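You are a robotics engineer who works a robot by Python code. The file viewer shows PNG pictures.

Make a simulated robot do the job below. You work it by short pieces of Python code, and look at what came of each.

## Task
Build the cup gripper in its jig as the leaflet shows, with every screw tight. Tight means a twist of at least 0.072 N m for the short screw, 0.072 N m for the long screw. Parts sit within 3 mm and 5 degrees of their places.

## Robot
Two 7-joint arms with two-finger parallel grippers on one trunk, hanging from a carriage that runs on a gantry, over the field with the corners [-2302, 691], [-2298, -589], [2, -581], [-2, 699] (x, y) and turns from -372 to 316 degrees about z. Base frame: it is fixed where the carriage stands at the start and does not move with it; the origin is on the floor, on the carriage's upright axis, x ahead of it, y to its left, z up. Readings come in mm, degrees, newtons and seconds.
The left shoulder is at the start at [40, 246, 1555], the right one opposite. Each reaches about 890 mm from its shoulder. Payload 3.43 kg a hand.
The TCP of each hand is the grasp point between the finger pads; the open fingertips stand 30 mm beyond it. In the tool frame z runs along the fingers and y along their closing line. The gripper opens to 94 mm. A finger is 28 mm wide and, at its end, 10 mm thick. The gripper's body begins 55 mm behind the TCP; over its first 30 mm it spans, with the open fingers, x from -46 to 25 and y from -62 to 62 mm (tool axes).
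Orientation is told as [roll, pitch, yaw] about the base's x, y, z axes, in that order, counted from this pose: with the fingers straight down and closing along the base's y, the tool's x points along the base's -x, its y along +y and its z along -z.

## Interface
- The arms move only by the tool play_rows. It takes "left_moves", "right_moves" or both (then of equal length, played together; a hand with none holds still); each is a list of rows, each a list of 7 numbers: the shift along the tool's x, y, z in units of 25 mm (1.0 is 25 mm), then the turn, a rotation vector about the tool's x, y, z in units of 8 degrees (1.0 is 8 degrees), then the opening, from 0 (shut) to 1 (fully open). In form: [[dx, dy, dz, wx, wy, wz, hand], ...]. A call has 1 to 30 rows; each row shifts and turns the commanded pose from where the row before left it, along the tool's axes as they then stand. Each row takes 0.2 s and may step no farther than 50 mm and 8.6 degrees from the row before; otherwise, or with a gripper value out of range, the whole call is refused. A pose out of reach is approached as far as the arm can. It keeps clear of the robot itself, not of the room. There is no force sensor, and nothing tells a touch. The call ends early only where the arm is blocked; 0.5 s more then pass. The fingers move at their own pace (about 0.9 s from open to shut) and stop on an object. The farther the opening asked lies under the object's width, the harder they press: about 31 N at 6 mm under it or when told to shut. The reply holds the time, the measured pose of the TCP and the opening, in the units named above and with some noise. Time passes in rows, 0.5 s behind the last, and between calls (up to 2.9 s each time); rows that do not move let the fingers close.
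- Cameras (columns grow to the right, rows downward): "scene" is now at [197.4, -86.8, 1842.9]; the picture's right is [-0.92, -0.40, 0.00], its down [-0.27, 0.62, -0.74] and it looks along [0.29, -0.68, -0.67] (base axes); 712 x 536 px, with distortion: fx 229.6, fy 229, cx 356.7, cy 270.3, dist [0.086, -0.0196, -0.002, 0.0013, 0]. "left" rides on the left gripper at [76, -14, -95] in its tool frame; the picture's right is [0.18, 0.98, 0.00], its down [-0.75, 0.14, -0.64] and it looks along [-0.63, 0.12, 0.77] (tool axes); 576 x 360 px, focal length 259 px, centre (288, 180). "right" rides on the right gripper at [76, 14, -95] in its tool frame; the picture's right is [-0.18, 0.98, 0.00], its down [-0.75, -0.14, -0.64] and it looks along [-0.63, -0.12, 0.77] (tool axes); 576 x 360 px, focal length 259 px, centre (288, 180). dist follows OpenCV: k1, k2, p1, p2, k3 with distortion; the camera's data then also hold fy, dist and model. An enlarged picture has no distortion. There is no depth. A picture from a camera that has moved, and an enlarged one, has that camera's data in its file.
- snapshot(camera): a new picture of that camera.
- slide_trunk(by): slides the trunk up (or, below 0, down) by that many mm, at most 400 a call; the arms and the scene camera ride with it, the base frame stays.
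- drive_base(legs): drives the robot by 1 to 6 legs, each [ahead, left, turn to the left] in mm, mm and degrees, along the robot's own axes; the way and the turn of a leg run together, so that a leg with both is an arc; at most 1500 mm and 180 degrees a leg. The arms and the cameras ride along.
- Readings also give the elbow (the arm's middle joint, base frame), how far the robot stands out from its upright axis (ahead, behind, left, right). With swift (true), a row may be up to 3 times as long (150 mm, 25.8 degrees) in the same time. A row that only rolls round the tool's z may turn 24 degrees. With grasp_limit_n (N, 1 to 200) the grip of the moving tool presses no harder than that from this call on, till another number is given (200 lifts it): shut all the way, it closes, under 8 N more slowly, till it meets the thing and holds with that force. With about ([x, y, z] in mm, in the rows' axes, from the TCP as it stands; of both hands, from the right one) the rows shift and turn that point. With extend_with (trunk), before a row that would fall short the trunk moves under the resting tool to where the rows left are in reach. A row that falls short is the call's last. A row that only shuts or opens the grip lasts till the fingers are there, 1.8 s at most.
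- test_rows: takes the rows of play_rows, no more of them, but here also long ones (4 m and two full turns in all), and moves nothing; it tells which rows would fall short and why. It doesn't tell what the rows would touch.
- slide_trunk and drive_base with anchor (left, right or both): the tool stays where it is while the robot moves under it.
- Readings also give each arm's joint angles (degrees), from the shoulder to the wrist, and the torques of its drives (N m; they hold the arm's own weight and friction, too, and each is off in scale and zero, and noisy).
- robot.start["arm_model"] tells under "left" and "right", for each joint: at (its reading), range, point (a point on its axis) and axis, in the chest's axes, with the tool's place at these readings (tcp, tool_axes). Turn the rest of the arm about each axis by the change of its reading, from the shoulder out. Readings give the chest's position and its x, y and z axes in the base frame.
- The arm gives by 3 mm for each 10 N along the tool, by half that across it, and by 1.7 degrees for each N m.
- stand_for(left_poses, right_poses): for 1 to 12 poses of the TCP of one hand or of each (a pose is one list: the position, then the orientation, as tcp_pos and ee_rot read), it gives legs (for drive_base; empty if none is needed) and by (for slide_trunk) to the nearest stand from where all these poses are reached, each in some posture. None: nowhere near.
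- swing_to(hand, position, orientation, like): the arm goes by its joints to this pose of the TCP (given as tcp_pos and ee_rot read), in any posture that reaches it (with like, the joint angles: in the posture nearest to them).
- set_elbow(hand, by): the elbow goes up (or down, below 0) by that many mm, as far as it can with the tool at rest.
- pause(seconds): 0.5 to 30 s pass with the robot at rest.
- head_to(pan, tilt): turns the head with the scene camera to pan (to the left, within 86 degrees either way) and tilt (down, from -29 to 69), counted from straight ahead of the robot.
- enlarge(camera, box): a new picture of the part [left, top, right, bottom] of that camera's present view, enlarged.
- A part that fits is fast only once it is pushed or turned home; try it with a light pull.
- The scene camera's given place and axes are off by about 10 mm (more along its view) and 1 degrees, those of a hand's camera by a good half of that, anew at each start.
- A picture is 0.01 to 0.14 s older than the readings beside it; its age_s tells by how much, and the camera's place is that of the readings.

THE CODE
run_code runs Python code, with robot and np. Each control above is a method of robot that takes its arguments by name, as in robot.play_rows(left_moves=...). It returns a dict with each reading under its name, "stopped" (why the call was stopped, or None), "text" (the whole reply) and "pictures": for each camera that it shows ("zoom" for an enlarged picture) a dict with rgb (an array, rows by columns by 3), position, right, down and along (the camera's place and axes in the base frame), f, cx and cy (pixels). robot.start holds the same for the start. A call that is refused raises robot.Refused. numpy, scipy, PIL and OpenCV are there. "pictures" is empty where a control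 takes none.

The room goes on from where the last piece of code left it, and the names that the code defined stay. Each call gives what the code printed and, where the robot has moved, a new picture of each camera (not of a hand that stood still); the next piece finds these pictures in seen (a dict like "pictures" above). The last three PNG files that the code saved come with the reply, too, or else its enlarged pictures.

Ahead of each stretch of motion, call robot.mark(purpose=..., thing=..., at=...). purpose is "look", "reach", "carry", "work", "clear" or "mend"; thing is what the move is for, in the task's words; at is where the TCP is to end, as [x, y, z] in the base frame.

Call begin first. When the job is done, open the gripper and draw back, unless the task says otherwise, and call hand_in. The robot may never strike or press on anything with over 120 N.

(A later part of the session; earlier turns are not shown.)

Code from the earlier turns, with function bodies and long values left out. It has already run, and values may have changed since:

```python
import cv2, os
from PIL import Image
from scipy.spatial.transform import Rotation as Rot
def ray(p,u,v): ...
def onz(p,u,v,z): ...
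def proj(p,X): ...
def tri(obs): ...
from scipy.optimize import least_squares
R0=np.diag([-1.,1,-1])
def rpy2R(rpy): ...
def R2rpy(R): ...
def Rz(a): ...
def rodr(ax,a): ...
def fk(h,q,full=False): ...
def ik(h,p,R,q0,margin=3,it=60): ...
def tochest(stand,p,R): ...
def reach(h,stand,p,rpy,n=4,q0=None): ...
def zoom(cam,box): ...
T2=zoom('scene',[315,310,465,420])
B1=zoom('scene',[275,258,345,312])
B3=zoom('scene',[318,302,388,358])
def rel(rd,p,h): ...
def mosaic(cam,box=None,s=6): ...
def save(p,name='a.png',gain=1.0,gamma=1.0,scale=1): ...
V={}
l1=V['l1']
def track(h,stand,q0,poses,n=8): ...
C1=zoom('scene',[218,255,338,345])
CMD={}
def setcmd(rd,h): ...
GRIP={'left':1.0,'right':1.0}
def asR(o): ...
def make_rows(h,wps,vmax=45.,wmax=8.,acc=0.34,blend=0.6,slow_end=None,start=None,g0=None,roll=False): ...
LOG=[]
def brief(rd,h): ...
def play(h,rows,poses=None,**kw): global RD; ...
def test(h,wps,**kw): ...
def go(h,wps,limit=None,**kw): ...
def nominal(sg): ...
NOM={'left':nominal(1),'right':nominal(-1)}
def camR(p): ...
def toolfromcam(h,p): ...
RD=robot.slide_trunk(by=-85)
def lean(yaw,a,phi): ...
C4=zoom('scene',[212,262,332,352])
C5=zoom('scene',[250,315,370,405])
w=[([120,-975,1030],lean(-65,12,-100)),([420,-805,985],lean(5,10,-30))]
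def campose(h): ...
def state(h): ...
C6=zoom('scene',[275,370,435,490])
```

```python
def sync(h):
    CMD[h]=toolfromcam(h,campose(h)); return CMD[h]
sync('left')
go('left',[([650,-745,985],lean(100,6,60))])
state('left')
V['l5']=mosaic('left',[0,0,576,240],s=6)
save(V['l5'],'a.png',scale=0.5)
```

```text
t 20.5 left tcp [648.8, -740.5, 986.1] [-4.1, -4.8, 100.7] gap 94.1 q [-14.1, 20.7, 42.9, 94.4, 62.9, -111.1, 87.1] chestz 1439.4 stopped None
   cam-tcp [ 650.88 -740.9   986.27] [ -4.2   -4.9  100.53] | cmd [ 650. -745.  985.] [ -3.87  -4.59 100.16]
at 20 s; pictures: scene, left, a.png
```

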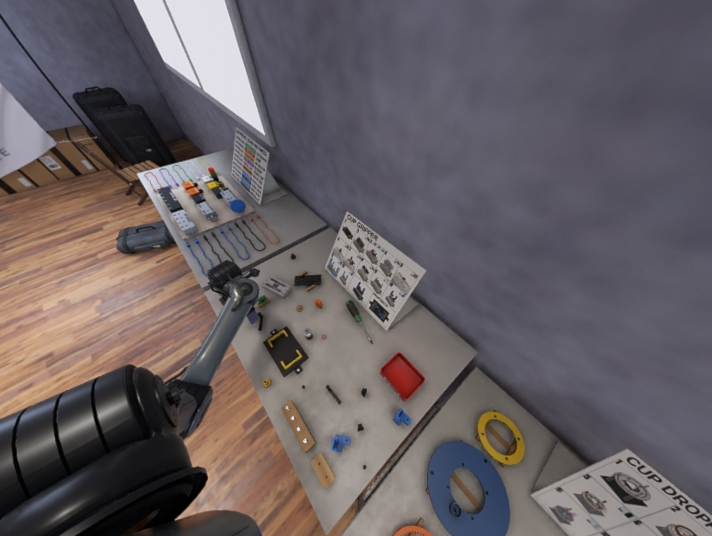

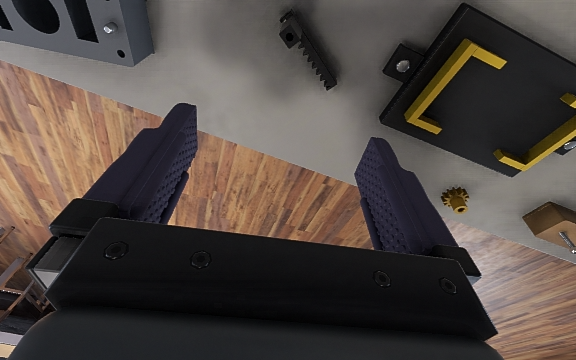

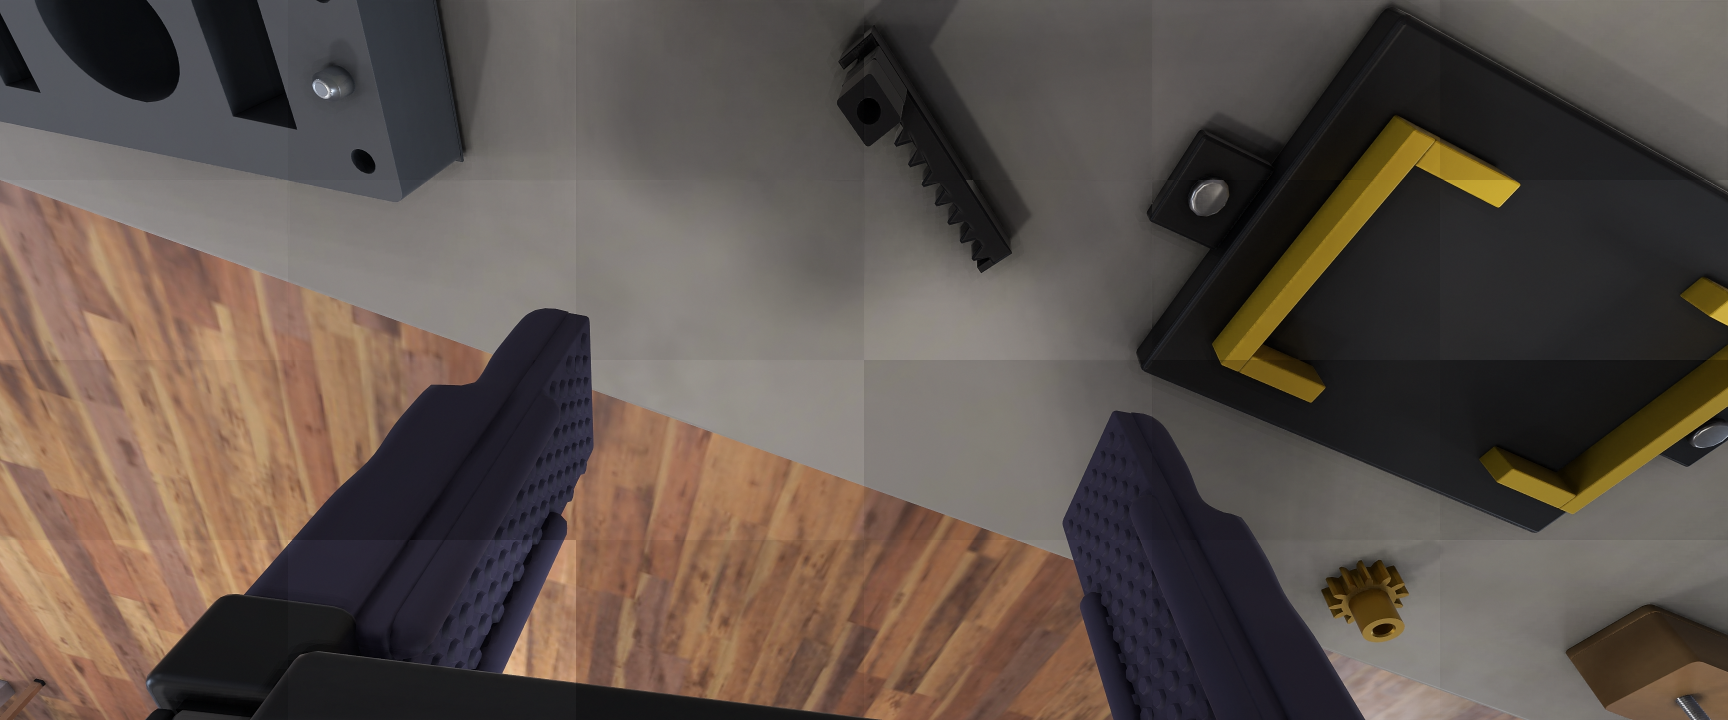

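```python
l4,l5=V['l4'],V['l5']
print('bolt+x',tri([(l4,862*2,574*2),(l5,1209*2,198*2)]))
print('bolt-x',tri([(l4,1055*2,118*2),(l5,1708*2,435*2),(l1,1664,263)]))
print('pinion',tri([(l4,1346*2,378*2),(l5,1383*2,629*2)]))
print('bearing',tri([(l4,511*2,108*2),(l1,1541,472)]))
for z in (875,885,895):
    print(z,'hole',onz(l5,726,322,z),onz(C4,122,244,z),[onz(C4,u,v,z) for u,v in [(39,166),(85,134),(168,210)]])
```

```text
bolt+x (array([ 578.59, -779.22,  858.62]), [3.67, 3.67])
bolt-x (array([ 393.44, -780.1 ,  855.52]), [2.25, 6.34, 4.85])
pinion (array([ 428.55, -676.88,  871.99]), [2.91, 2.91])
bearing (array([ 439.99, -924.22,  844.67]), [0.26, 0.26])
875 hole [ 786.22 -705.37  875.  ] [ 760.79 -707.37  875.  ] [array([ 862.11, -686.59,  875.  ]), array([ 868.47, -722.66,  875.  ]), array([ 766.78, -742.99,  875.  ])]
885 hole [ 780.57 -711.2   885.  ] [ 752.46 -708.3   885.  ] [array([ 852.57, -687.77,  885.  ]), array([ 858.85, -723.4 ,  885.  ]), array([ 758.38, -743.49,  885.  ])]
895 hole [ 774.92 -717.03  895.  ] [ 744.13 -709.23  895.  ] [array([ 843.04, -688.95,  895.  ]), array([ 849.24, -724.15,  895.  ]), array([ 749.98, -744.  ,  895.  ])]
at 20 s; pictures: none, as the robot has not moved
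```

```python
sync('left')
test('left',[([840,-713,950],191.6)])
test('left',[([840,-713,950],191.6),([840,-713,885],191.6)])
test('left',[([840,-713,950],11.6),([840,-713,885],11.6)])
q=RD['left_joint angles']
for cz in (1440,1400,1380):
  for ps in ([([840,-713,950],[0,0,191.6]),([840,-713,885],[0,0,191.6]),([650,-745,950],[0,0,100]),([486,-780,940],[0,0,0]),([486,-780,890],[0,0,0]),([486,-780,990],[0,0,0])],):
    print(cz)
    for (p,rpy),(qq,e,em) in zip(ps,track('left',(0.4,-570.7,-89.8,cz),q,ps)): print('  ',p,rpy[2],qq.round(0),round(e),round(em))
```

```text
14 rows: every row is in reach
15 rows: left hand would fall short: row 15 (row 15: joint 7 at its end (1 is at the shoulder); short by 13.0 mm and 0.0 degrees; another posture of the arm reaches the last pose; with extend_with the robot looks for a place from which the rows are in reach)
15 rows: every row is in reach
1440
   [840, -713, 950] 191.6 [ 26.  51.  80.  22.  52. -66. 149.] 0 0
   [840, -713, 885] 191.6 [ 21.  52.  84.  10.  30. -58. 169.] 8 8
   [650, -745, 950] 100 [  -7.   19.   46.   84.   79. -109.   65.] 0 0
   [486, -780, 940] 0 [ -18.   -0.   33.  113.   53. -102.    6.] 0 0
   [486, -780, 890] 0 [-11.  -7.  40. 104.  52. -92.  -3.] 0 0
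   [486, -780, 990] 0 [ -23.    6.   30.  120.   52. -111.   13.] 0 0
1400
   [840, -713, 950] 191.6 [ 26.  49.  73.  31.  62. -76. 142.] 0 0
   [840, -713, 885] 191.6 [ 24.  51.  81.  17.  41. -64. 159.] 0 0
   [650, -745, 950] 100 [ -10.   17.   50.   95.   59. -112.   83.] 0 0
   [486, -780, 940] 0 [ -18.   -3.   39.  120.   32. -106.   21.] 0 0
   [486, -780, 890] 0 [-15.  -7.  41. 113.  33. -98.  16.] 0 0
   [486, -780, 990] 0 [  -9.  -12.   54.  128.   -0. -112.   35.] 5 5
1380
   [840, -713, 950] 191.6 [ 24.  49.  69.  34.  65. -81. 140.] 0 0
   [840, -713, 885] 191.6 [ 24.  49.  79.  24.  48. -69. 153.] 0 0
   [650, -745, 950] 100 [  -7.   14.   56.  100.   39. -112.   96.] 0 0
   [486, -780, 940] 0 [ -13.   -9.   48.  124.   10. -109.   31.] 0 0
   [486, -780, 890] 0 [ -12.  -11.   49.  117.   10. -100.   30.] 0 0
   [486, -780, 990] 0 [  -9.  -12.   53.  131.   -0. -112.   35.] 14 14
at 20 s; pictures: scene
```

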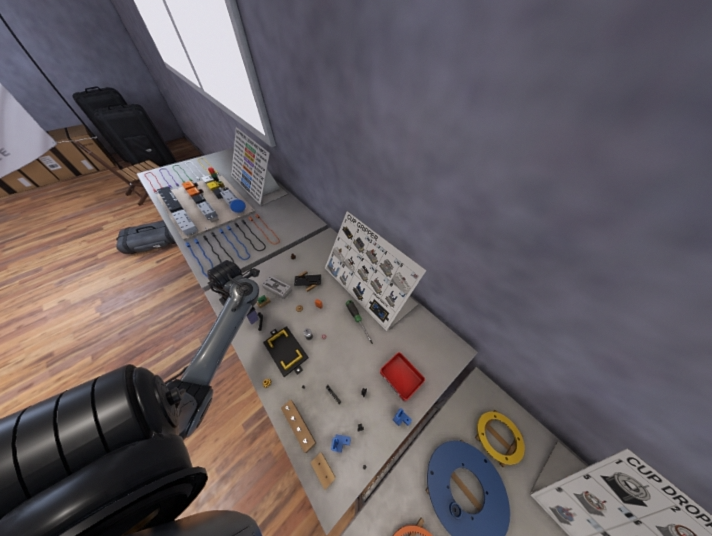

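```python
RD=robot.slide_trunk(by=-40); brief(RD,'left')
sync('left'); print(CMD['left'][0])
test('left',[([760,-725,955],150),([838,-713,945],191.6),([840,-713,885],191.6)])
go('left',[([760,-725,955],150),([838,-713,945],191.6)])
state('left')
V['l6']=mosaic('left',[0,0,576,240],s=6)
save(V['l6'],'a.png',scale=0.5)
```

```text
t 21.6 left tcp [649.4, -741.0, 946.0] [-4.2, -4.8, 100.6] gap 94.1 q [-14.0, 20.6, 42.8, 94.3, 63.1, -110.9, 86.8] chestz 1400.6 stopped None
[ 652.11 -742.    946.33]
15 rows: every row is in reach
t 25.5 left tcp [835.1, -711.7, 945.4] [0.3, -0.4, -168.6] gap 94.1 q [25.0, 48.3, 73.7, 31.0, 60.8, -76.1, 142.3] chestz 1399.4 stopped None
   cam-tcp [ 836.24 -711.35  946.5 ] [   0.14   -0.43 -168.57] | cmd [ 838. -713.  945.] [   0.     0.  -168.4]
at 25 s; pictures: scene, right, left, a.png
```

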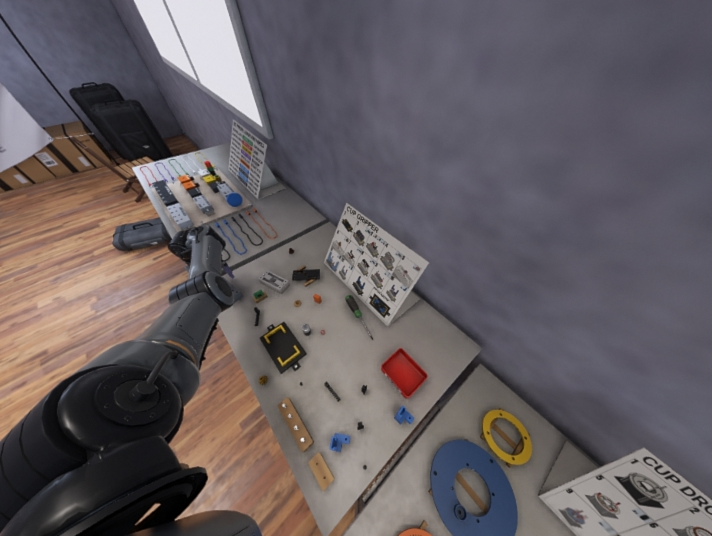

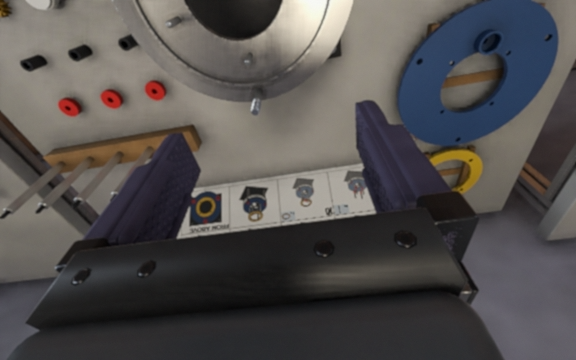

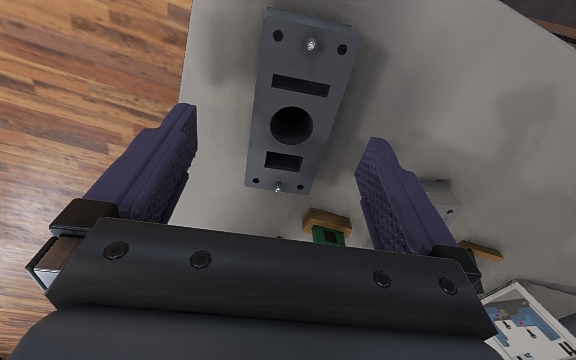

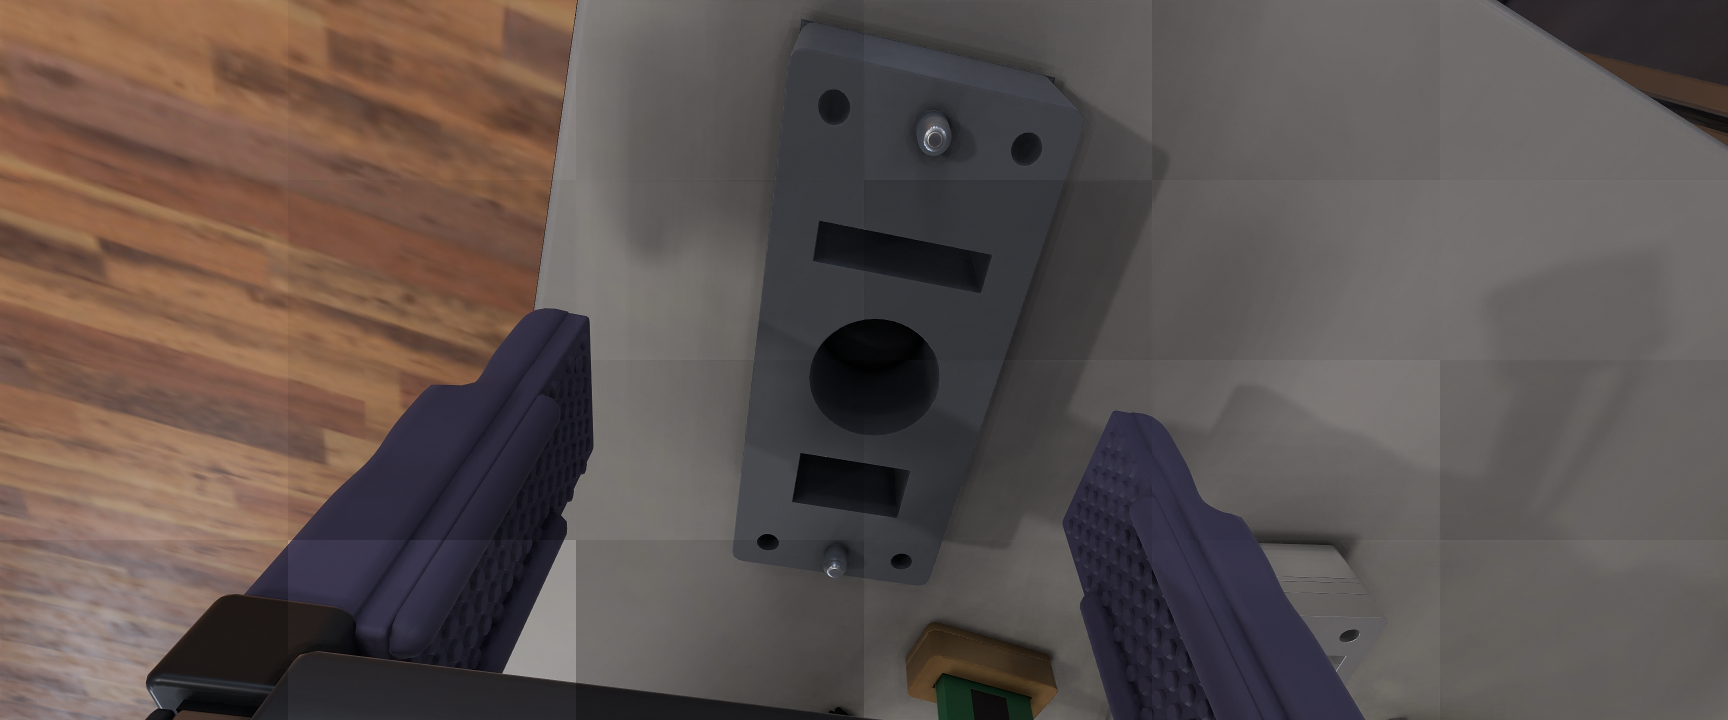

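```python
l6=V['l6']
VW={'l1':(l1,1,'left'),'l4':(l4,2,'left'),'l5':(l5,2,'left'),'l6':(l6,2,'left'),'B1':(B1,1,'s1'),'B3':(B3,1,'s1'),'T2':(T2,1,'s1'),'C4':(C4,1,'s3'),'C5':(C5,1,'s3'),'C1':(C1,1/1.5,'s2'),'C6':(C6,1,'s4')}
OB={
'boltP':{'l4':(862,574),'l5':(1209,198),'B3':(112,84),'C4':(359,415),'C5':(137,104),'C1':(538,761)},
'boltM':{'l4':(1055,118),'l5':(1709,435),'l1':(1664,263),'B3':(352,362),'C5':(284,328)},
'pin':{'l4':(1346,378),'l5':(1383,629),'B3':(123,437),'C5':(95,396)},
'bear':{'l4':(511,108),'l1':(1541,472),'B3':(515,123),'C4':(656,445),'C5':(434,134)},
'hA':{'l5':(363,161),'l6':(768,542),'B1':(181,297),'C4':(122,244),'C1':(205,519)},
'hB':{'l6':(901,561),'B1':(236,251),'C4':(168,210),'C1':(267,468)},
'hC':{'l6':(834,107),'B1':(47,193),'C4':(39,166),'C1':(86,405)},
'hD':{'l6':(1026,149),'B1':(100,150),'C4':(85,134),'C1':(148,359)},
'pk1':{'l5':(297,129),'l6':(792,502)},
'pk2':{'l5':(233,115),'l6':(801,453)},
'pk3':{'l5':(40,93),'l6':(813,261)},
'pinA':{'l5':(321,89),'l6':(833,572)},
'y1':{'l4':(795,537),'l5':(1396,117)},
'y2':{'l4':(959,585),'l5':(1222,364)},
'y3':{'l4':(1124,300),'l5':(1570,514)},
'y4':{'l4':(1078,376),'l5':(1498,481)},
'y5':{'l4':(808,477),'l5':(1520,184)},
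'rackA':{'l5':(868,111),'B1':(403,379),'C4':(272,307),'C1':(417,608)},
'scr1':{'l1':(1601,218),'B3':(415,478),'C5':(315,426),'C6':(125,91)},
'scr2':{'l1':(1076,160),'T2':(474,471),'C6':(397,429)},
'fh1':{'l1':(1221,187),'T2':(399,390),'C6':(318,319)},
'fh2':{'l1':(970,445),'T2':(618,323),'C6':(587,232)},
'rackB':{'l1':(1443,321),'B3':(612,476),'C5':(459,429),'C6':(234,92)},
'midh':{'l6':(1349,635),'B1':(399,140),'C4':(300,127),'C1':(449,348)},
}
TIPS=[((588.5,317),(1,-1)),((593.5,447),(-1,-1)),((1115,411),(1,1)),((1063,523),(-1,1))]
names=list(OB);groups=sorted(set(g if g!='left' else k for k,(p,s,g) in VW.items()))
def campose_c(p,m,d):
    R=camR(p);t=np.array(p['position'])+R@m[:3]+d[:3]; return Rot.from_rotvec(np.radians(d[3:])).as_matrix()@R@Rot.from_rotvec(np.radians(m[3:])).as_matrix(),t
def pj(R,t,p,X):
    Y=(np.atleast_2d(X)-t)@R; return np.c_[p['cx']+p['f']*Y[:,0]/Y[:,2],p['cy']+p['f']*Y[:,1]/Y[:,2]]
X0=np.array([tri([(VW[k][0],u*VW[k][1],v*VW[k][1]) for k,(u,v) in OB[n].items()])[0] for n in names])
def unpack(x): return x[:6],x[6:12],x[12],x[13:13+6*len(groups)].reshape(-1,6),x[13+6*len(groups):].reshape(-1,3)
def res(x,det=False):
    ml,ms,w,D,X=unpack(x);o=[];dd={}
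    cp={k:campose_c(p,ml if g=='left' else ms,D[groups.index(g if g!='left' else k)]) for k,(p,s,g) in VW.items()}
    for i,n in enumerate(names):
        for k,(u,v) in OB[n].items():
            p,s,g=VW[k];e=(pj(*cp[k],p,X[i])[0]/s-[u+.5,v+.5])/1.0;o+=list(e);dd[n,k]=e
    t,Rc=NOM['left'];Rt=Rc@Rot.from_rotvec(np.radians(ml[3:])).as_matrix();tt=t+Rc@ml[:3]
    for (u,v),(a,b) in TIPS:
        e=(pj(Rt,tt,l6,[a*w,b*47.05,30])[0]/2-[u,v])/2.;o+=list(e);dd['tip',(a,b)]=e*2
    o+=list(ml/[4,4,4,.5,.5,.5])+list(ms/[10,10,10,1,1,1])+list((D/[.7,.7,.7,.1,.1,.1]).ravel())
    return dd if det else np.array(o)
x0=np.r_[np.zeros(12),13,np.zeros(6*len(groups)),X0.ravel()]
sol=least_squares(res,x0,loss='soft_l1',f_scale=1.5)
ml,ms,w,D,X=unpack(sol.x);print('ml',ml,'ms',ms,'w',w);print(groups);print(D)
print(np.sqrt(np.diag(np.linalg.inv(sol.jac.T@sol.jac)))[:13])
for n,x in zip(names,X):print(n,x)
print({k:v.round(1).tolist() for k,v in res(sol.x,True).items() if np.abs(v).max()>2 or k[0]=='tip'})
```

```text
ml [ 1.89  0.15  0.18  0.19  0.31 -0.46] ms [-7.07 -5.08  2.3   0.82 -0.15  0.06] w 13.299468499470708
['l1', 'l4', 'l5', 'l6', 's1', 's2', 's3', 's4']
[[ 0.04 -0.12  0.44 -0.05 -0.1  -0.07]
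 [-0.09  0.79 -0.27  0.03  0.01  0.04]
 [ 0.26 -0.41  0.75 -0.01 -0.05  0.18]
 [-0.25 -0.14 -1.11  0.08 -0.03 -0.06]
 [-0.09  0.05 -0.22  0.02  0.03 -0.01]
 [ 0.02  0.05  0.05 -0.    0.    0.03]
 [ 0.04 -0.06  0.15 -0.01 -0.01  0.01]
 [ 0.07 -0.04  0.04 -0.01 -0.03 -0.03]]
[0.46 0.5  0.56 0.18 0.14 0.13 3.18 4.35 2.24 0.27 0.17 0.15 0.22]
boltP [ 576.28 -777.98  857.25]
boltM [ 392.78 -779.29  856.4 ]
pin [ 424.63 -678.22  872.04]
bear [ 436.01 -916.84  852.31]
hA [ 778.42 -711.18  885.48]
hB [ 785.68 -746.27  885.43]
hC [ 879.32 -690.66  887.32]
hD [ 886.32 -725.26  887.13]
pk1 [ 793.26 -712.77  885.54]
pk2 [ 807.89 -709.92  885.57]
pk3 [ 852.14 -696.68  886.25]
pinA [ 782.02 -728.63  893.28]
y1 [ 554.1  -811.38  867.85]
y2 [ 549.93 -744.81  872.18]
y3 [ 422.25 -746.71  875.14]
y4 [ 449.09 -746.08  872.48]
y5 [ 518.85 -811.7   870.94]
rackA [ 667.84 -769.64  884.28]
scr1 [ 332.15 -765.23  865.08]
scr2 [  55.1  -792.63  864.96]
fh1 [ 130.7  -789.52  866.74]
fh2 [  50.39 -961.86  867.88]
rackB [ 274.89 -826.15  881.89]
midh [ 795.77 -850.92  883.09]
{('y1', 'l4'): [-4.2, -0.5], ('midh', 'l6'): [-107.8, -0.3], ('tip', (1, -1)): [0.4, -0.5], ('tip', (-1, -1)): [-0.7, 0.3], ('tip', (1, 1)): [-0.6, 0.4], ('tip', (-1, 1)): [0.0, -0.3]}
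at 25 s; pictures: none, as the robot has not moved
```

```python
from scipy.ndimage import map_coordinates, gaussian_filter
MNT={'left':ml.copy(),'scene':ms.copy(),'right':np.zeros(6)}
def cal(p,cam='left',d=None):
    R,t=campose_c(p,MNT[cam],np.zeros(6) if d is None else d);q=dict(p);q.update(position=t,right=R[:,0],down=R[:,1],along=R[:,2],R=R,cam=cam);return q
def intool(p,h='left'):
    """the same picture, with its camera placed in the tool frame"""
    t,Rc=NOM[h];m=MNT[h];R=Rc@Rot.from_rotvec(np.radians(m[3:])).as_matrix();q=dict(p);q.update(position=t+Rc@m[:3],right=R[:,0],down=R[:,1],along=R[:,2],R=R);return q
def PJ(v,X): return pj(v['R'],v['position'],v,X)
def ortho(v,c,yaw,sx,sy,ppm=8,grid=10,gain=1.0,gamma=0.7):
    xs=np.arange(-sx,sx,1/ppm)+.5/ppm;ys=-(np.arange(-sy,sy,1/ppm)+.5/ppm)
    gx,gy=np.meshgrid(xs,ys);X=np.c_[gx.ravel(),gy.ravel(),np.zeros(gx.size)]@Rz(yaw).T+c
    uv=(PJ(v,X)-.5).astype(np.float32)
    im=cv2.remap(v['rgb'],uv[:,0].reshape(gx.shape),uv[:,1].reshape(gx.shape),cv2.INTER_CUBIC)
    im=np.clip(255*(im/255.*gain)**gamma,0,255).astype(np.uint8)
    if grid:
        for a in np.arange(-(sx//grid)*grid,sx+1e-6,grid):
            for b in np.arange(-(sy//grid)*grid,sy+1e-6,grid):
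                cv2.drawMarker(im,(int((a+sx)*ppm),int((sy-b)*ppm)),(0,255,0) if a or b else (255,0,0),cv2.MARKER_CROSS,7,1)
    return im
def circ(x,y,z,r,n=32,a0=0,a1=360):
    a=np.radians(a0+(a1-a0)*(np.arange(n)+.5)/n);return np.c_[x+r*np.cos(a),y+r*np.sin(a),z+0*a],np.c_[-np.sin(a),np.cos(a),0*a]
def seg(a,b,n=12,m=0.08):
    a=np.array(a,float);b=np.array(b,float);s=np.linspace(m,1-m,n)[:,None];return a+(b-a)*s,np.tile((b-a)/np.linalg.norm(b-a),(n,1))
def rect(x0,x1,y0,y1,z,n=10,m=0.1):
    c=[(x0,y0,z),(x1,y0,z),(x1,y1,z),(x0,y1,z)];return cat([seg(c[i],c[(i+1)%4],n,m) for i in range(4)])
def cat(L): return np.vstack([l[0] for l in L]),np.vstack([l[1] for l in L])
def place(PT,x,y,z,yaw,rx=0,ry=0):
    R=Rot.from_euler('xyz',[rx,ry,yaw],degrees=True).as_matrix();return PT[0]@R.T+[x,y,z],PT[1]@R.T
def prep(v):
    if '_g' not in v: v['_g']=cv2.GaussianBlur(np.sqrt(v['rgb'].astype(np.float32)+2),(0,0),0.8)
    return v['_g']
def findedges(v,P,T,w,thr=0.06):
    g=prep(v);uv=PJ(v,P);t=PJ(v,P+T*0.05)-uv;t/=np.linalg.norm(t,axis=1)[:,None]+1e-12;n=np.c_[-t[:,1],t[:,0]]
    s=np.arange(-w-1,w+1.01,0.5);prof=0
    for k in (-3,-1.5,0,1.5,3):
        q=(uv[:,None]+n[:,None]*s[None,:,None]+t[:,None]*k-.5).astype(np.float32)
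        prof=prof+cv2.remap(g,q[...,0],q[...,1],cv2.INTER_LINEAR,borderMode=cv2.BORDER_REPLICATE)/5
    d=np.linalg.norm(prof[:,2:]-prof[:,:-2],axis=2);sc=s[1:-1]
    dw=d*np.exp(-.5*(sc/(w*0.9))**2);i=np.clip(dw.argmax(1),1,len(sc)-2);ar=np.arange(len(P))
    a,b,c=d[ar,i-1],d[ar,i],d[ar,i+1];off=np.clip(0.5*(a-c)/(a-2*b+c-1e-9),-1,1)*0.5
    H,W=g.shape[:2];ok=(b>thr)&(b>=a)&(b>=c)&(uv[:,0]>4)&(uv[:,0]<W-4)&(uv[:,1]>4)&(uv[:,1]<H-4)&(((P-v['position'])@v['along'])>0)
    if v.get('mask') is not None:
        ii=np.clip(uv.astype(int),0,[W-1,H-1]);ok&=~v['mask'][ii[:,1],ii[:,0]]
    return uv+n*(sc[i]+off)[:,None],n,ok
def fit(items,par,free,ws=(14,7,4,3),prior=None,thr=0.06,quiet=False):
    """items: list of (view, model(par)->(P,T)); edge-based fit of the free parameters"""
    par=dict(par);p00=dict(par)
    for w in ws:
        ob=[findedges(v,*m(par),w,thr) for v,m in items]
        def f(x):
            pp=dict(par);pp.update(zip(free,x));o=[((PJ(v,m(pp)[0])-e)*n).sum(1)[ok] for (v,m),(e,n,ok) in zip(items,ob)]
            if prior: o.append([3*(pp[k]-p00[k])/s for k,s in prior.items()])
            return np.concatenate(o)
        s=least_squares(f,[par[k] for k in free],loss='cauchy',f_scale=max(0.7,w/5));par.update(zip(free,map(float,s.x)))
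    rr=s.fun;sd=np.sqrt(np.diag(np.linalg.pinv(s.jac.T@s.jac)))
    if not quiet: print('fit: n',len(rr),'of',sum(len(o[2]) for o in ob),'inl',int((np.abs(rr)<1.2).sum()),'med %.2f'%np.median(np.abs(rr)),' '.join('%s=%.2f(%.2f)'%(k,par[k],e) for k,e in zip(free,sd)))
    return par
def overlay(v,Ps,name='a.png',pad=60,gain=1.0,gamma=0.7,maxw=1400,box=None):
    if not isinstance(Ps,list): Ps=[Ps]
    uvs=[PJ(v,P[0] if isinstance(P,tuple) else P) for P in Ps];al=np.vstack(uvs);H,W=v['rgb'].shape[:2]
    x0,y0=np.clip(al.min(0)-pad,0,[W-20,H-20]).astype(int);x1,y1=np.clip(al.max(0)+pad,[x0+20,y0+20],[W,H]).astype(int)
    if box: x0,y0,x1,y1=box
    sc=min(3,maxw/(x1-x0),maxw*.8/(y1-y0))
    im=np.clip(255*(v['rgb'][y0:y1,x0:x1]/255.*gain)**gamma,0,255).astype(np.uint8);im=cv2.resize(im,None,fx=sc,fy=sc,interpolation=cv2.INTER_CUBIC if sc>1 else cv2.INTER_AREA)
    for uv,col in zip(uvs,[(0,255,0),(255,0,255),(0,255,255),(255,255,0),(255,0,0)]*3):
        for u,w in ((uv-[x0,y0])*sc-.5): 
            if abs(u)<1e4 and abs(w)<1e4: cv2.circle(im,(int(u*16),int(w*16)),20,col,-1,cv2.LINE_AA,4)
    if name: Image.fromarray(im).save(name)
    return im
c4,c5,c6=[cal(V[k],'left',D[groups.index(k)]) for k in ('l4','l5','l6')]
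Image.fromarray(ortho(c6,[832.4,-718.3,886.4],191.7,70,35,ppm=10)).save('a.png')
Image.fromarray(ortho(c4,[485,-778.6,871],0.3,100,55,ppm=7)).save('b.png')
Image.fromarray(ortho(c5,[485,-778.6,871],0.3,100,55,ppm=7)).save('c.png')
```

```text
at 25 s; pictures: a.png, b.png, c.png
```

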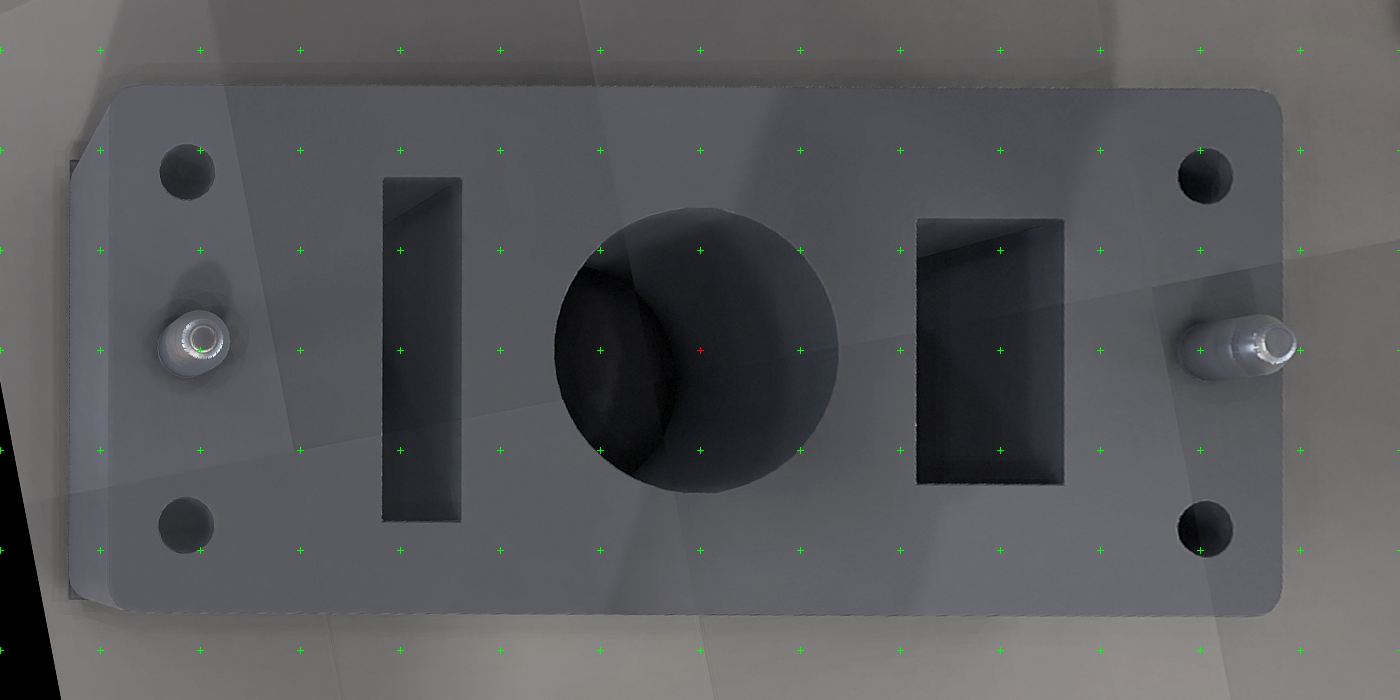

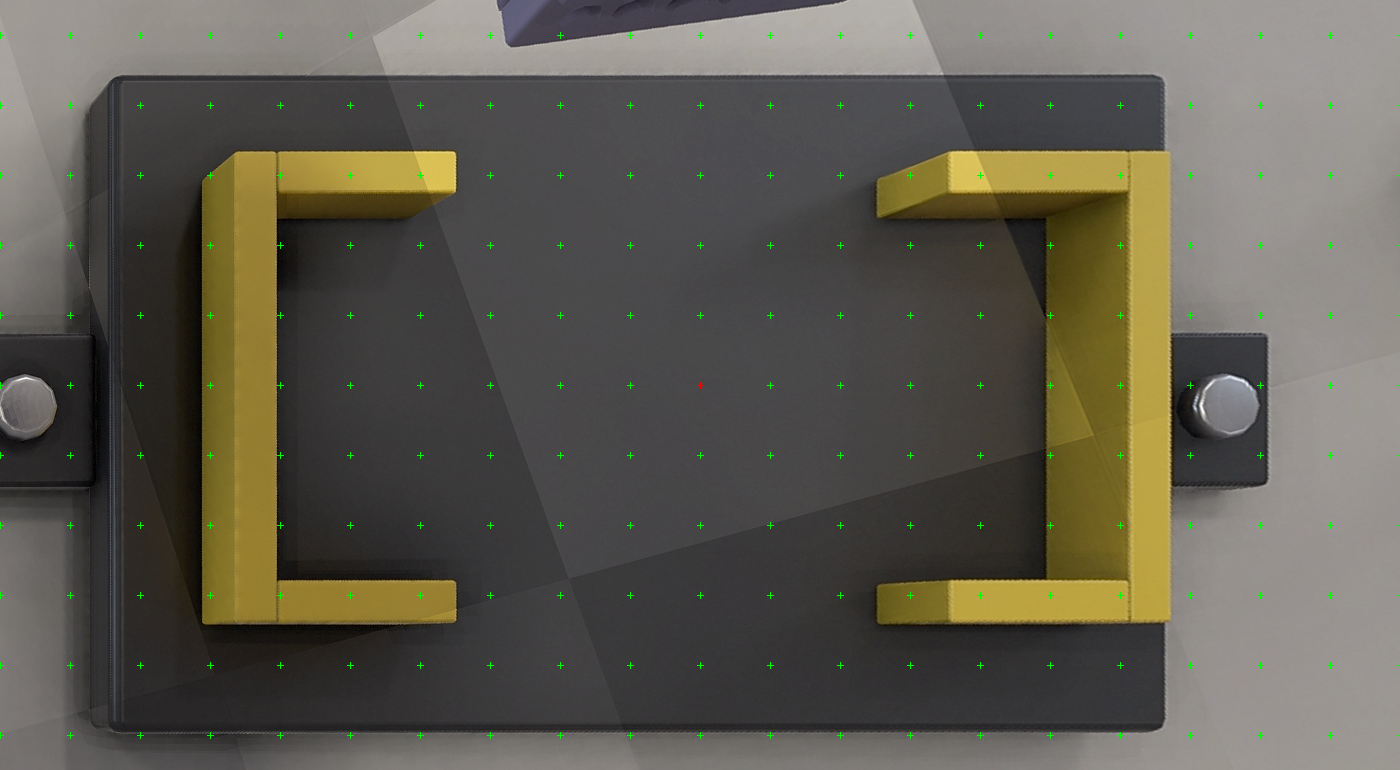

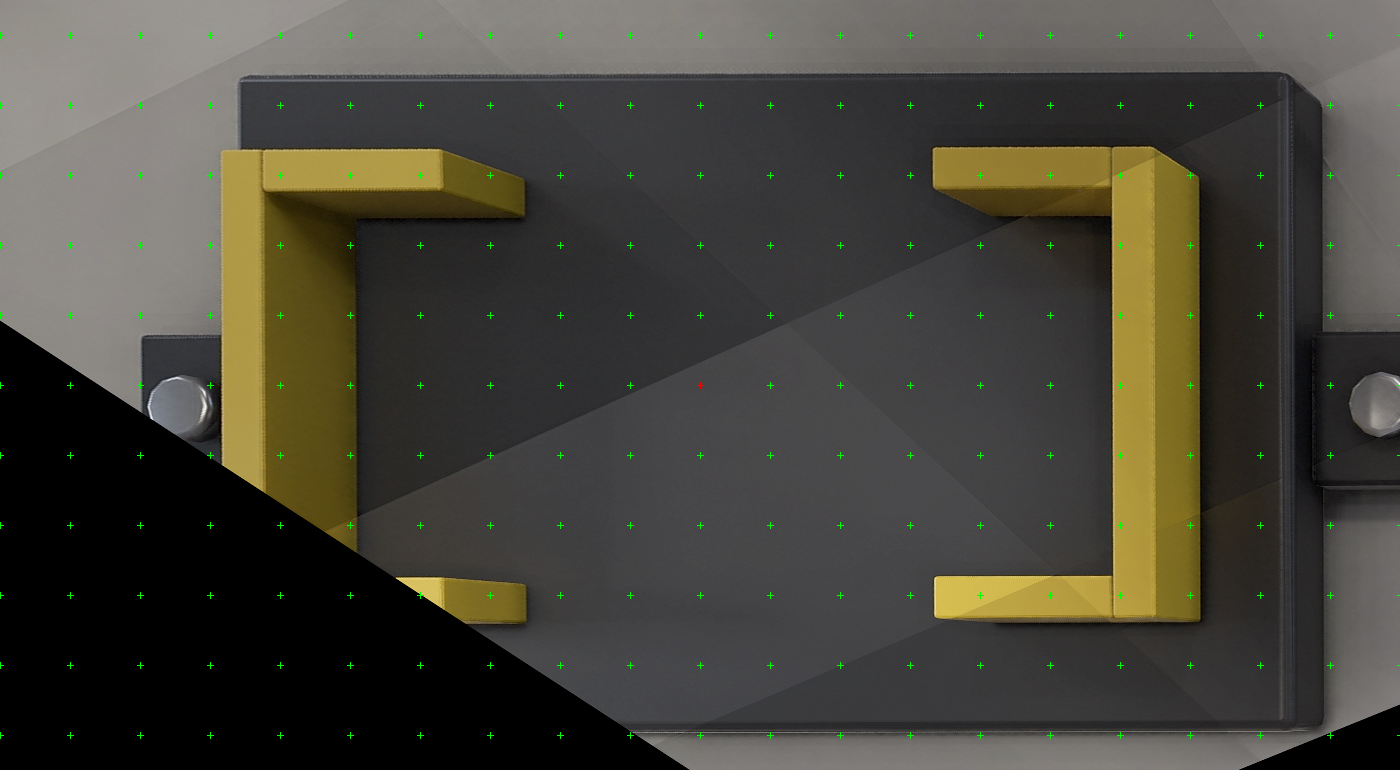

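```python
def jig_top(p):
    a,b,t,e=p['a'],p['b'],p['t'],p['e'];L=[]
    for s in (1,-1):
        L+=[seg((s*a,-b,0),(s*a,b,0),12),seg((s*(a+t),-b-t,0),(s*(a+t),b+t,0),12)]
        for k in (1,-1):
            L+=[seg((s*a,k*b,0),(s*e,k*b,0),8),seg((s*(a+t),k*(b+t),0),(s*e,k*(b+t),0),8),seg((s*e,k*b,0),(s*e,k*(b+t),0),3,0.25)]
    return cat(L)
def jig_m(p): return place(jig_top(p),p['x'],p['y'],p['z'],p['yaw'],p.get('rx',0),p.get('ry',0))
J4=fit([(c4,jig_m)],dict(x=485.4,y=-778.8,z=871,yaw=0.3,a=60.9,b=27.8,t=5.9,e=35.2),['x','y','yaw','a','b','t','e','rx','ry'][:7])
J5=fit([(c5,jig_m)],dict(x=483.3,y=-778.4,z=871,yaw=0.4,a=60.6,b=27.7,t=5.9,e=35.0),['x','y','yaw','a','b','t','e'])
JG=fit([(c4,jig_m),(c5,jig_m)],dict(x=484.3,y=-778.8,z=872.4,yaw=0.3,a=60.4,b=27.6,t=5.9,e=35.),['x','y','z','yaw','a','b','t','e'],ws=(8,5,3))
def base_top(p,outer=True):
    L=[circ(sx*p['hx'],sy*p['hy'],0,p['hr'],12) for sx in (1,-1) for sy in (1,-1)]
    L+=[circ(0,0,0,p['mr'],36),rect(p['b0'],p['b1'],-p['bw'],p['bw'],0,7),rect(-p['p1'],-p['p0'],-p['pw'],p['pw'],0,7)]
    if outer: L+=[rect(-p['L'],p['L'],-p['W'],p['W'],0,16)]
    return cat(L)
def base_m(p): return place(base_top(p),p['x'],p['y'],p['z'],p['yaw'],p.get('rx',0),p.get('ry',0))
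BD=dict(x=832.8,y=-718.2,z=886.4,yaw=191.5,hx=51,hy=17.7,hr=2.8,mr=14.2,b0=22.1,b1=36.8,bw=13.2,p0=23.5,p1=31.4,pw=17.1,L=58.7,W=26.3,rx=0,ry=0)
dims=['hx','hy','hr','mr','b0','b1','bw','p0','p1','pw','L','W']
BD=fit([(c6,base_m)],BD,['x','y','yaw','rx','ry']+dims,ws=(8,5,3))
BD2=fit([(c6,base_m),(c5,base_m)],dict(BD,rx=0,ry=0),['x','y','z','yaw']+dims,ws=(8,5,3))
overlay(c6,base_m(BD),'a.png'); overlay(c5,[jig_m(JG),base_m(BD2)],'b.png')
```

```text
fit: n 98 of 124 inl 98 med 0.22 x=485.38(0.03) y=-778.88(0.05) yaw=0.34(0.05) a=60.83(0.04) b=27.69(0.05) t=6.07(0.05) e=35.19(0.06)
fit: n 88 of 124 inl 87 med 0.32 x=483.38(0.04) y=-778.37(0.03) yaw=0.47(0.04) a=60.59(0.05) b=27.65(0.03) t=6.00(0.05) e=34.99(0.06)
fit: n 152 of 248 inl 136 med 0.34 x=484.37(0.02) y=-779.02(0.03) z=872.26(0.05) yaw=0.40(0.03) a=60.35(0.04) b=27.60(0.05) t=6.09(0.04) e=34.92(0.06)
fit: n 190 of 204 inl 187 med 0.18 x=832.71(0.03) y=-718.17(0.02) yaw=191.51(0.03) rx=-0.19(0.15) ry=0.25(0.10) hx=51.04(0.05) hy=17.65(0.03) hr=2.76(0.02) mr=14.24(0.02) b0=22.04(0.06) b1=36.88(0.07) bw=13.28(0.05) p0=23.53(0.06) p1=31.47(0.06) pw=17.23(0.03) L=58.89(0.05) W=26.45(0.03)
fit: n 237 of 408 inl 231 med 0.30 x=832.40(0.03) y=-718.32(0.02) z=885.68(0.05) yaw=191.52(0.02) hx=51.17(0.03) hy=17.74(0.03) hr=2.78(0.02) mr=14.29(0.03) b0=22.17(0.07) b1=37.00(0.08) bw=13.32(0.04) p0=23.55(0.05) p1=31.52(0.04) pw=17.35(0.04) L=59.08(0.03) W=26.58(0.03)
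at 25 s; pictures: a.png, b.png
```

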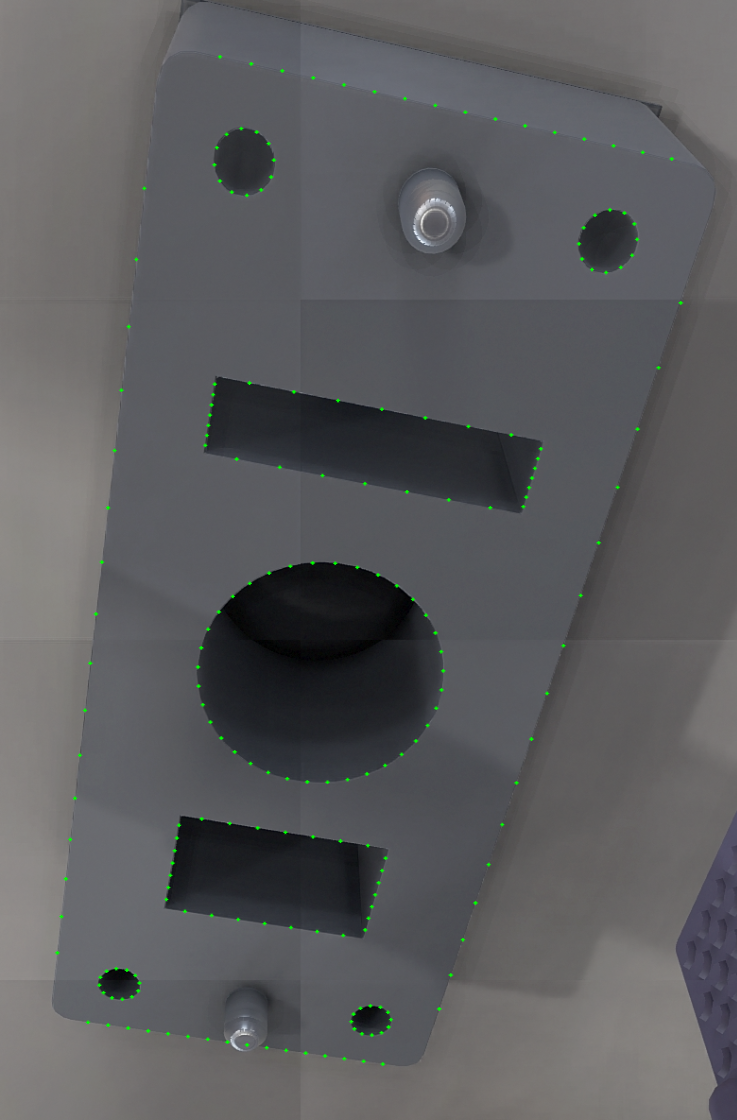

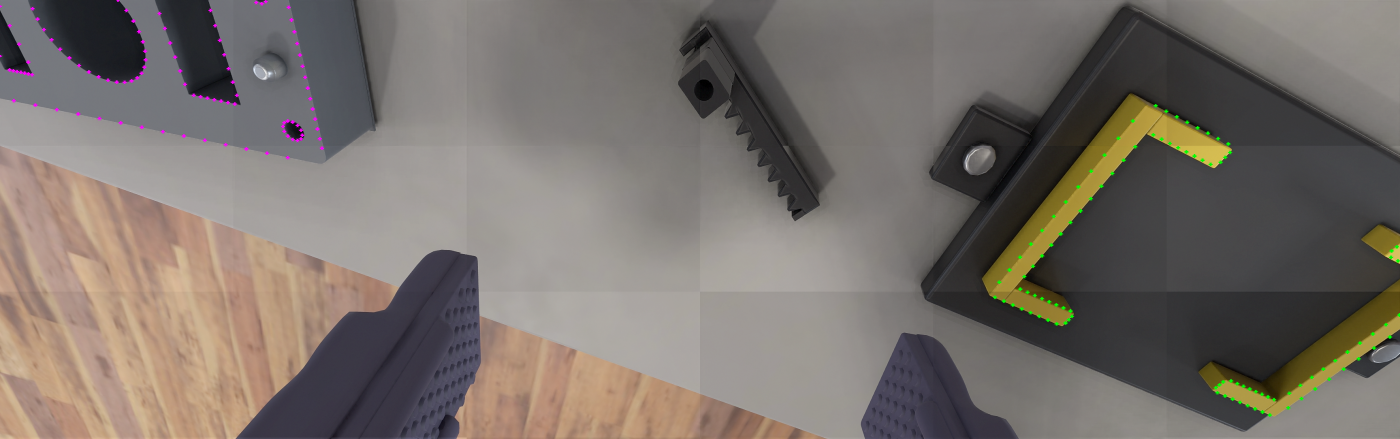

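```python
def jig_low(p):
    a,b,t,e,h=p['a'],p['b'],p['t'],p['e'],p['h'];return place(cat([seg((a,-b,-h),(a,b,-h),14),seg((-a-t,-b,-h),(-a-t,b,-h),14),seg((-e-8,b,-h),(-a,b,-h),6),seg((a-12,b,-h),(e,b,-h),6)]),p['x'],p['y'],p['z'],p['yaw'])
J4b=fit([(c4,jig_m)],dict(JG,x=484.4,y=-779,z=872.3),['x','y','z','yaw'],ws=(8,5,3))
J4b=fit([(c4,jig_low)],dict(J4b,h=14),['h'],ws=(12,6,3))
def plate_m(p): return place(rect(-p['A'],p['A'],-p['B'],p['B'],-p['h']-1,24,0.05),p['x'],p['y'],p['z'],p['yaw'],p.get('rx',0),p.get('ry',0))
J4b=fit([(c4,lambda p:place(cat([seg((-80,p['B'],-p['h']-1),(80,p['B'],-p['h']-1),30),seg((-80,-p['B'],-p['h']-1),(80,-p['B'],-p['h']-1),30),seg((p['A'],36,-p['h']-1),(p['A'],46,-p['h']-1),6),seg((p['A'],-40,-p['h']-1),(p['A'],-48,-p['h']-1),6)]),p['x'],p['y'],p['z'],p['yaw']))],dict(J4b,A=80.5,B=50),['A','B'],ws=(14,7,3))
BH=fit([(c5,lambda p:place(seg((p['L'],-24,-p['H']),(p['L'],-4,-p['H']),20),p['x'],p['y'],p['z'],p['yaw']))],dict(BD2,H=38),['H'],ws=(14,7,3))
overlay(c4,[jig_m(J4b),jig_low(J4b),plate_m(J4b)],'a.png')
overlay(c5,place(rect(-59.1,59.1,-26.6,26.6,-BH['H'],20),BD2['x'],BD2['y'],BD2['z'],BD2['yaw']),'b.png',box=(500,0,1100,450))
BD=fit([(c6,base_m)],dict(BD,hx=51.1),['x','y','z','yaw','rx','ry']+dims[1:],ws=(5,3))
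tb=intool(l6)
BT=fit([(tb,lambda p:(lambda PT:(PT[0]@R0,PT[1]@R0))(base_m(p)))],dict(BD,x=4,y=6,z=-59,yaw=0,rx=0,ry=0),['x','y','z','yaw','rx','ry'],ws=(30,14,7,3))
```

```text
fit: n 101 of 124 inl 84 med 0.29 x=484.39(0.07) y=-779.10(0.04) z=872.21(0.12) yaw=0.36(0.03)
fit: n 35 of 40 inl 35 med 0.08 h=11.25(0.06)
fit: n 59 of 72 inl 40 med 0.30 A=79.22(0.09) B=49.71(0.04)
fit: n 14 of 20 inl 14 med 0.29 H=35.84(0.10)
fit: n 191 of 204 inl 190 med 0.16 x=832.61(0.06) y=-718.22(0.04) z=886.19(0.16) yaw=191.51(0.03) rx=-0.21(0.15) ry=0.24(0.11) hy=17.67(0.04) hr=2.77(0.02) mr=14.27(0.02) b0=22.07(0.06) b1=36.93(0.07) bw=13.31(0.05) p0=23.56(0.05) p1=31.51(0.04) pw=17.25(0.04) L=58.97(0.04) W=26.48(0.04)
fit: n 190 of 204 inl 188 med 0.17 x=4.30(0.03) y=6.04(0.02) z=-59.17(0.08) yaw=0.13(0.03) rx=-0.26(0.15) ry=0.63(0.06)
at 25 s; pictures: a.png, b.png
```

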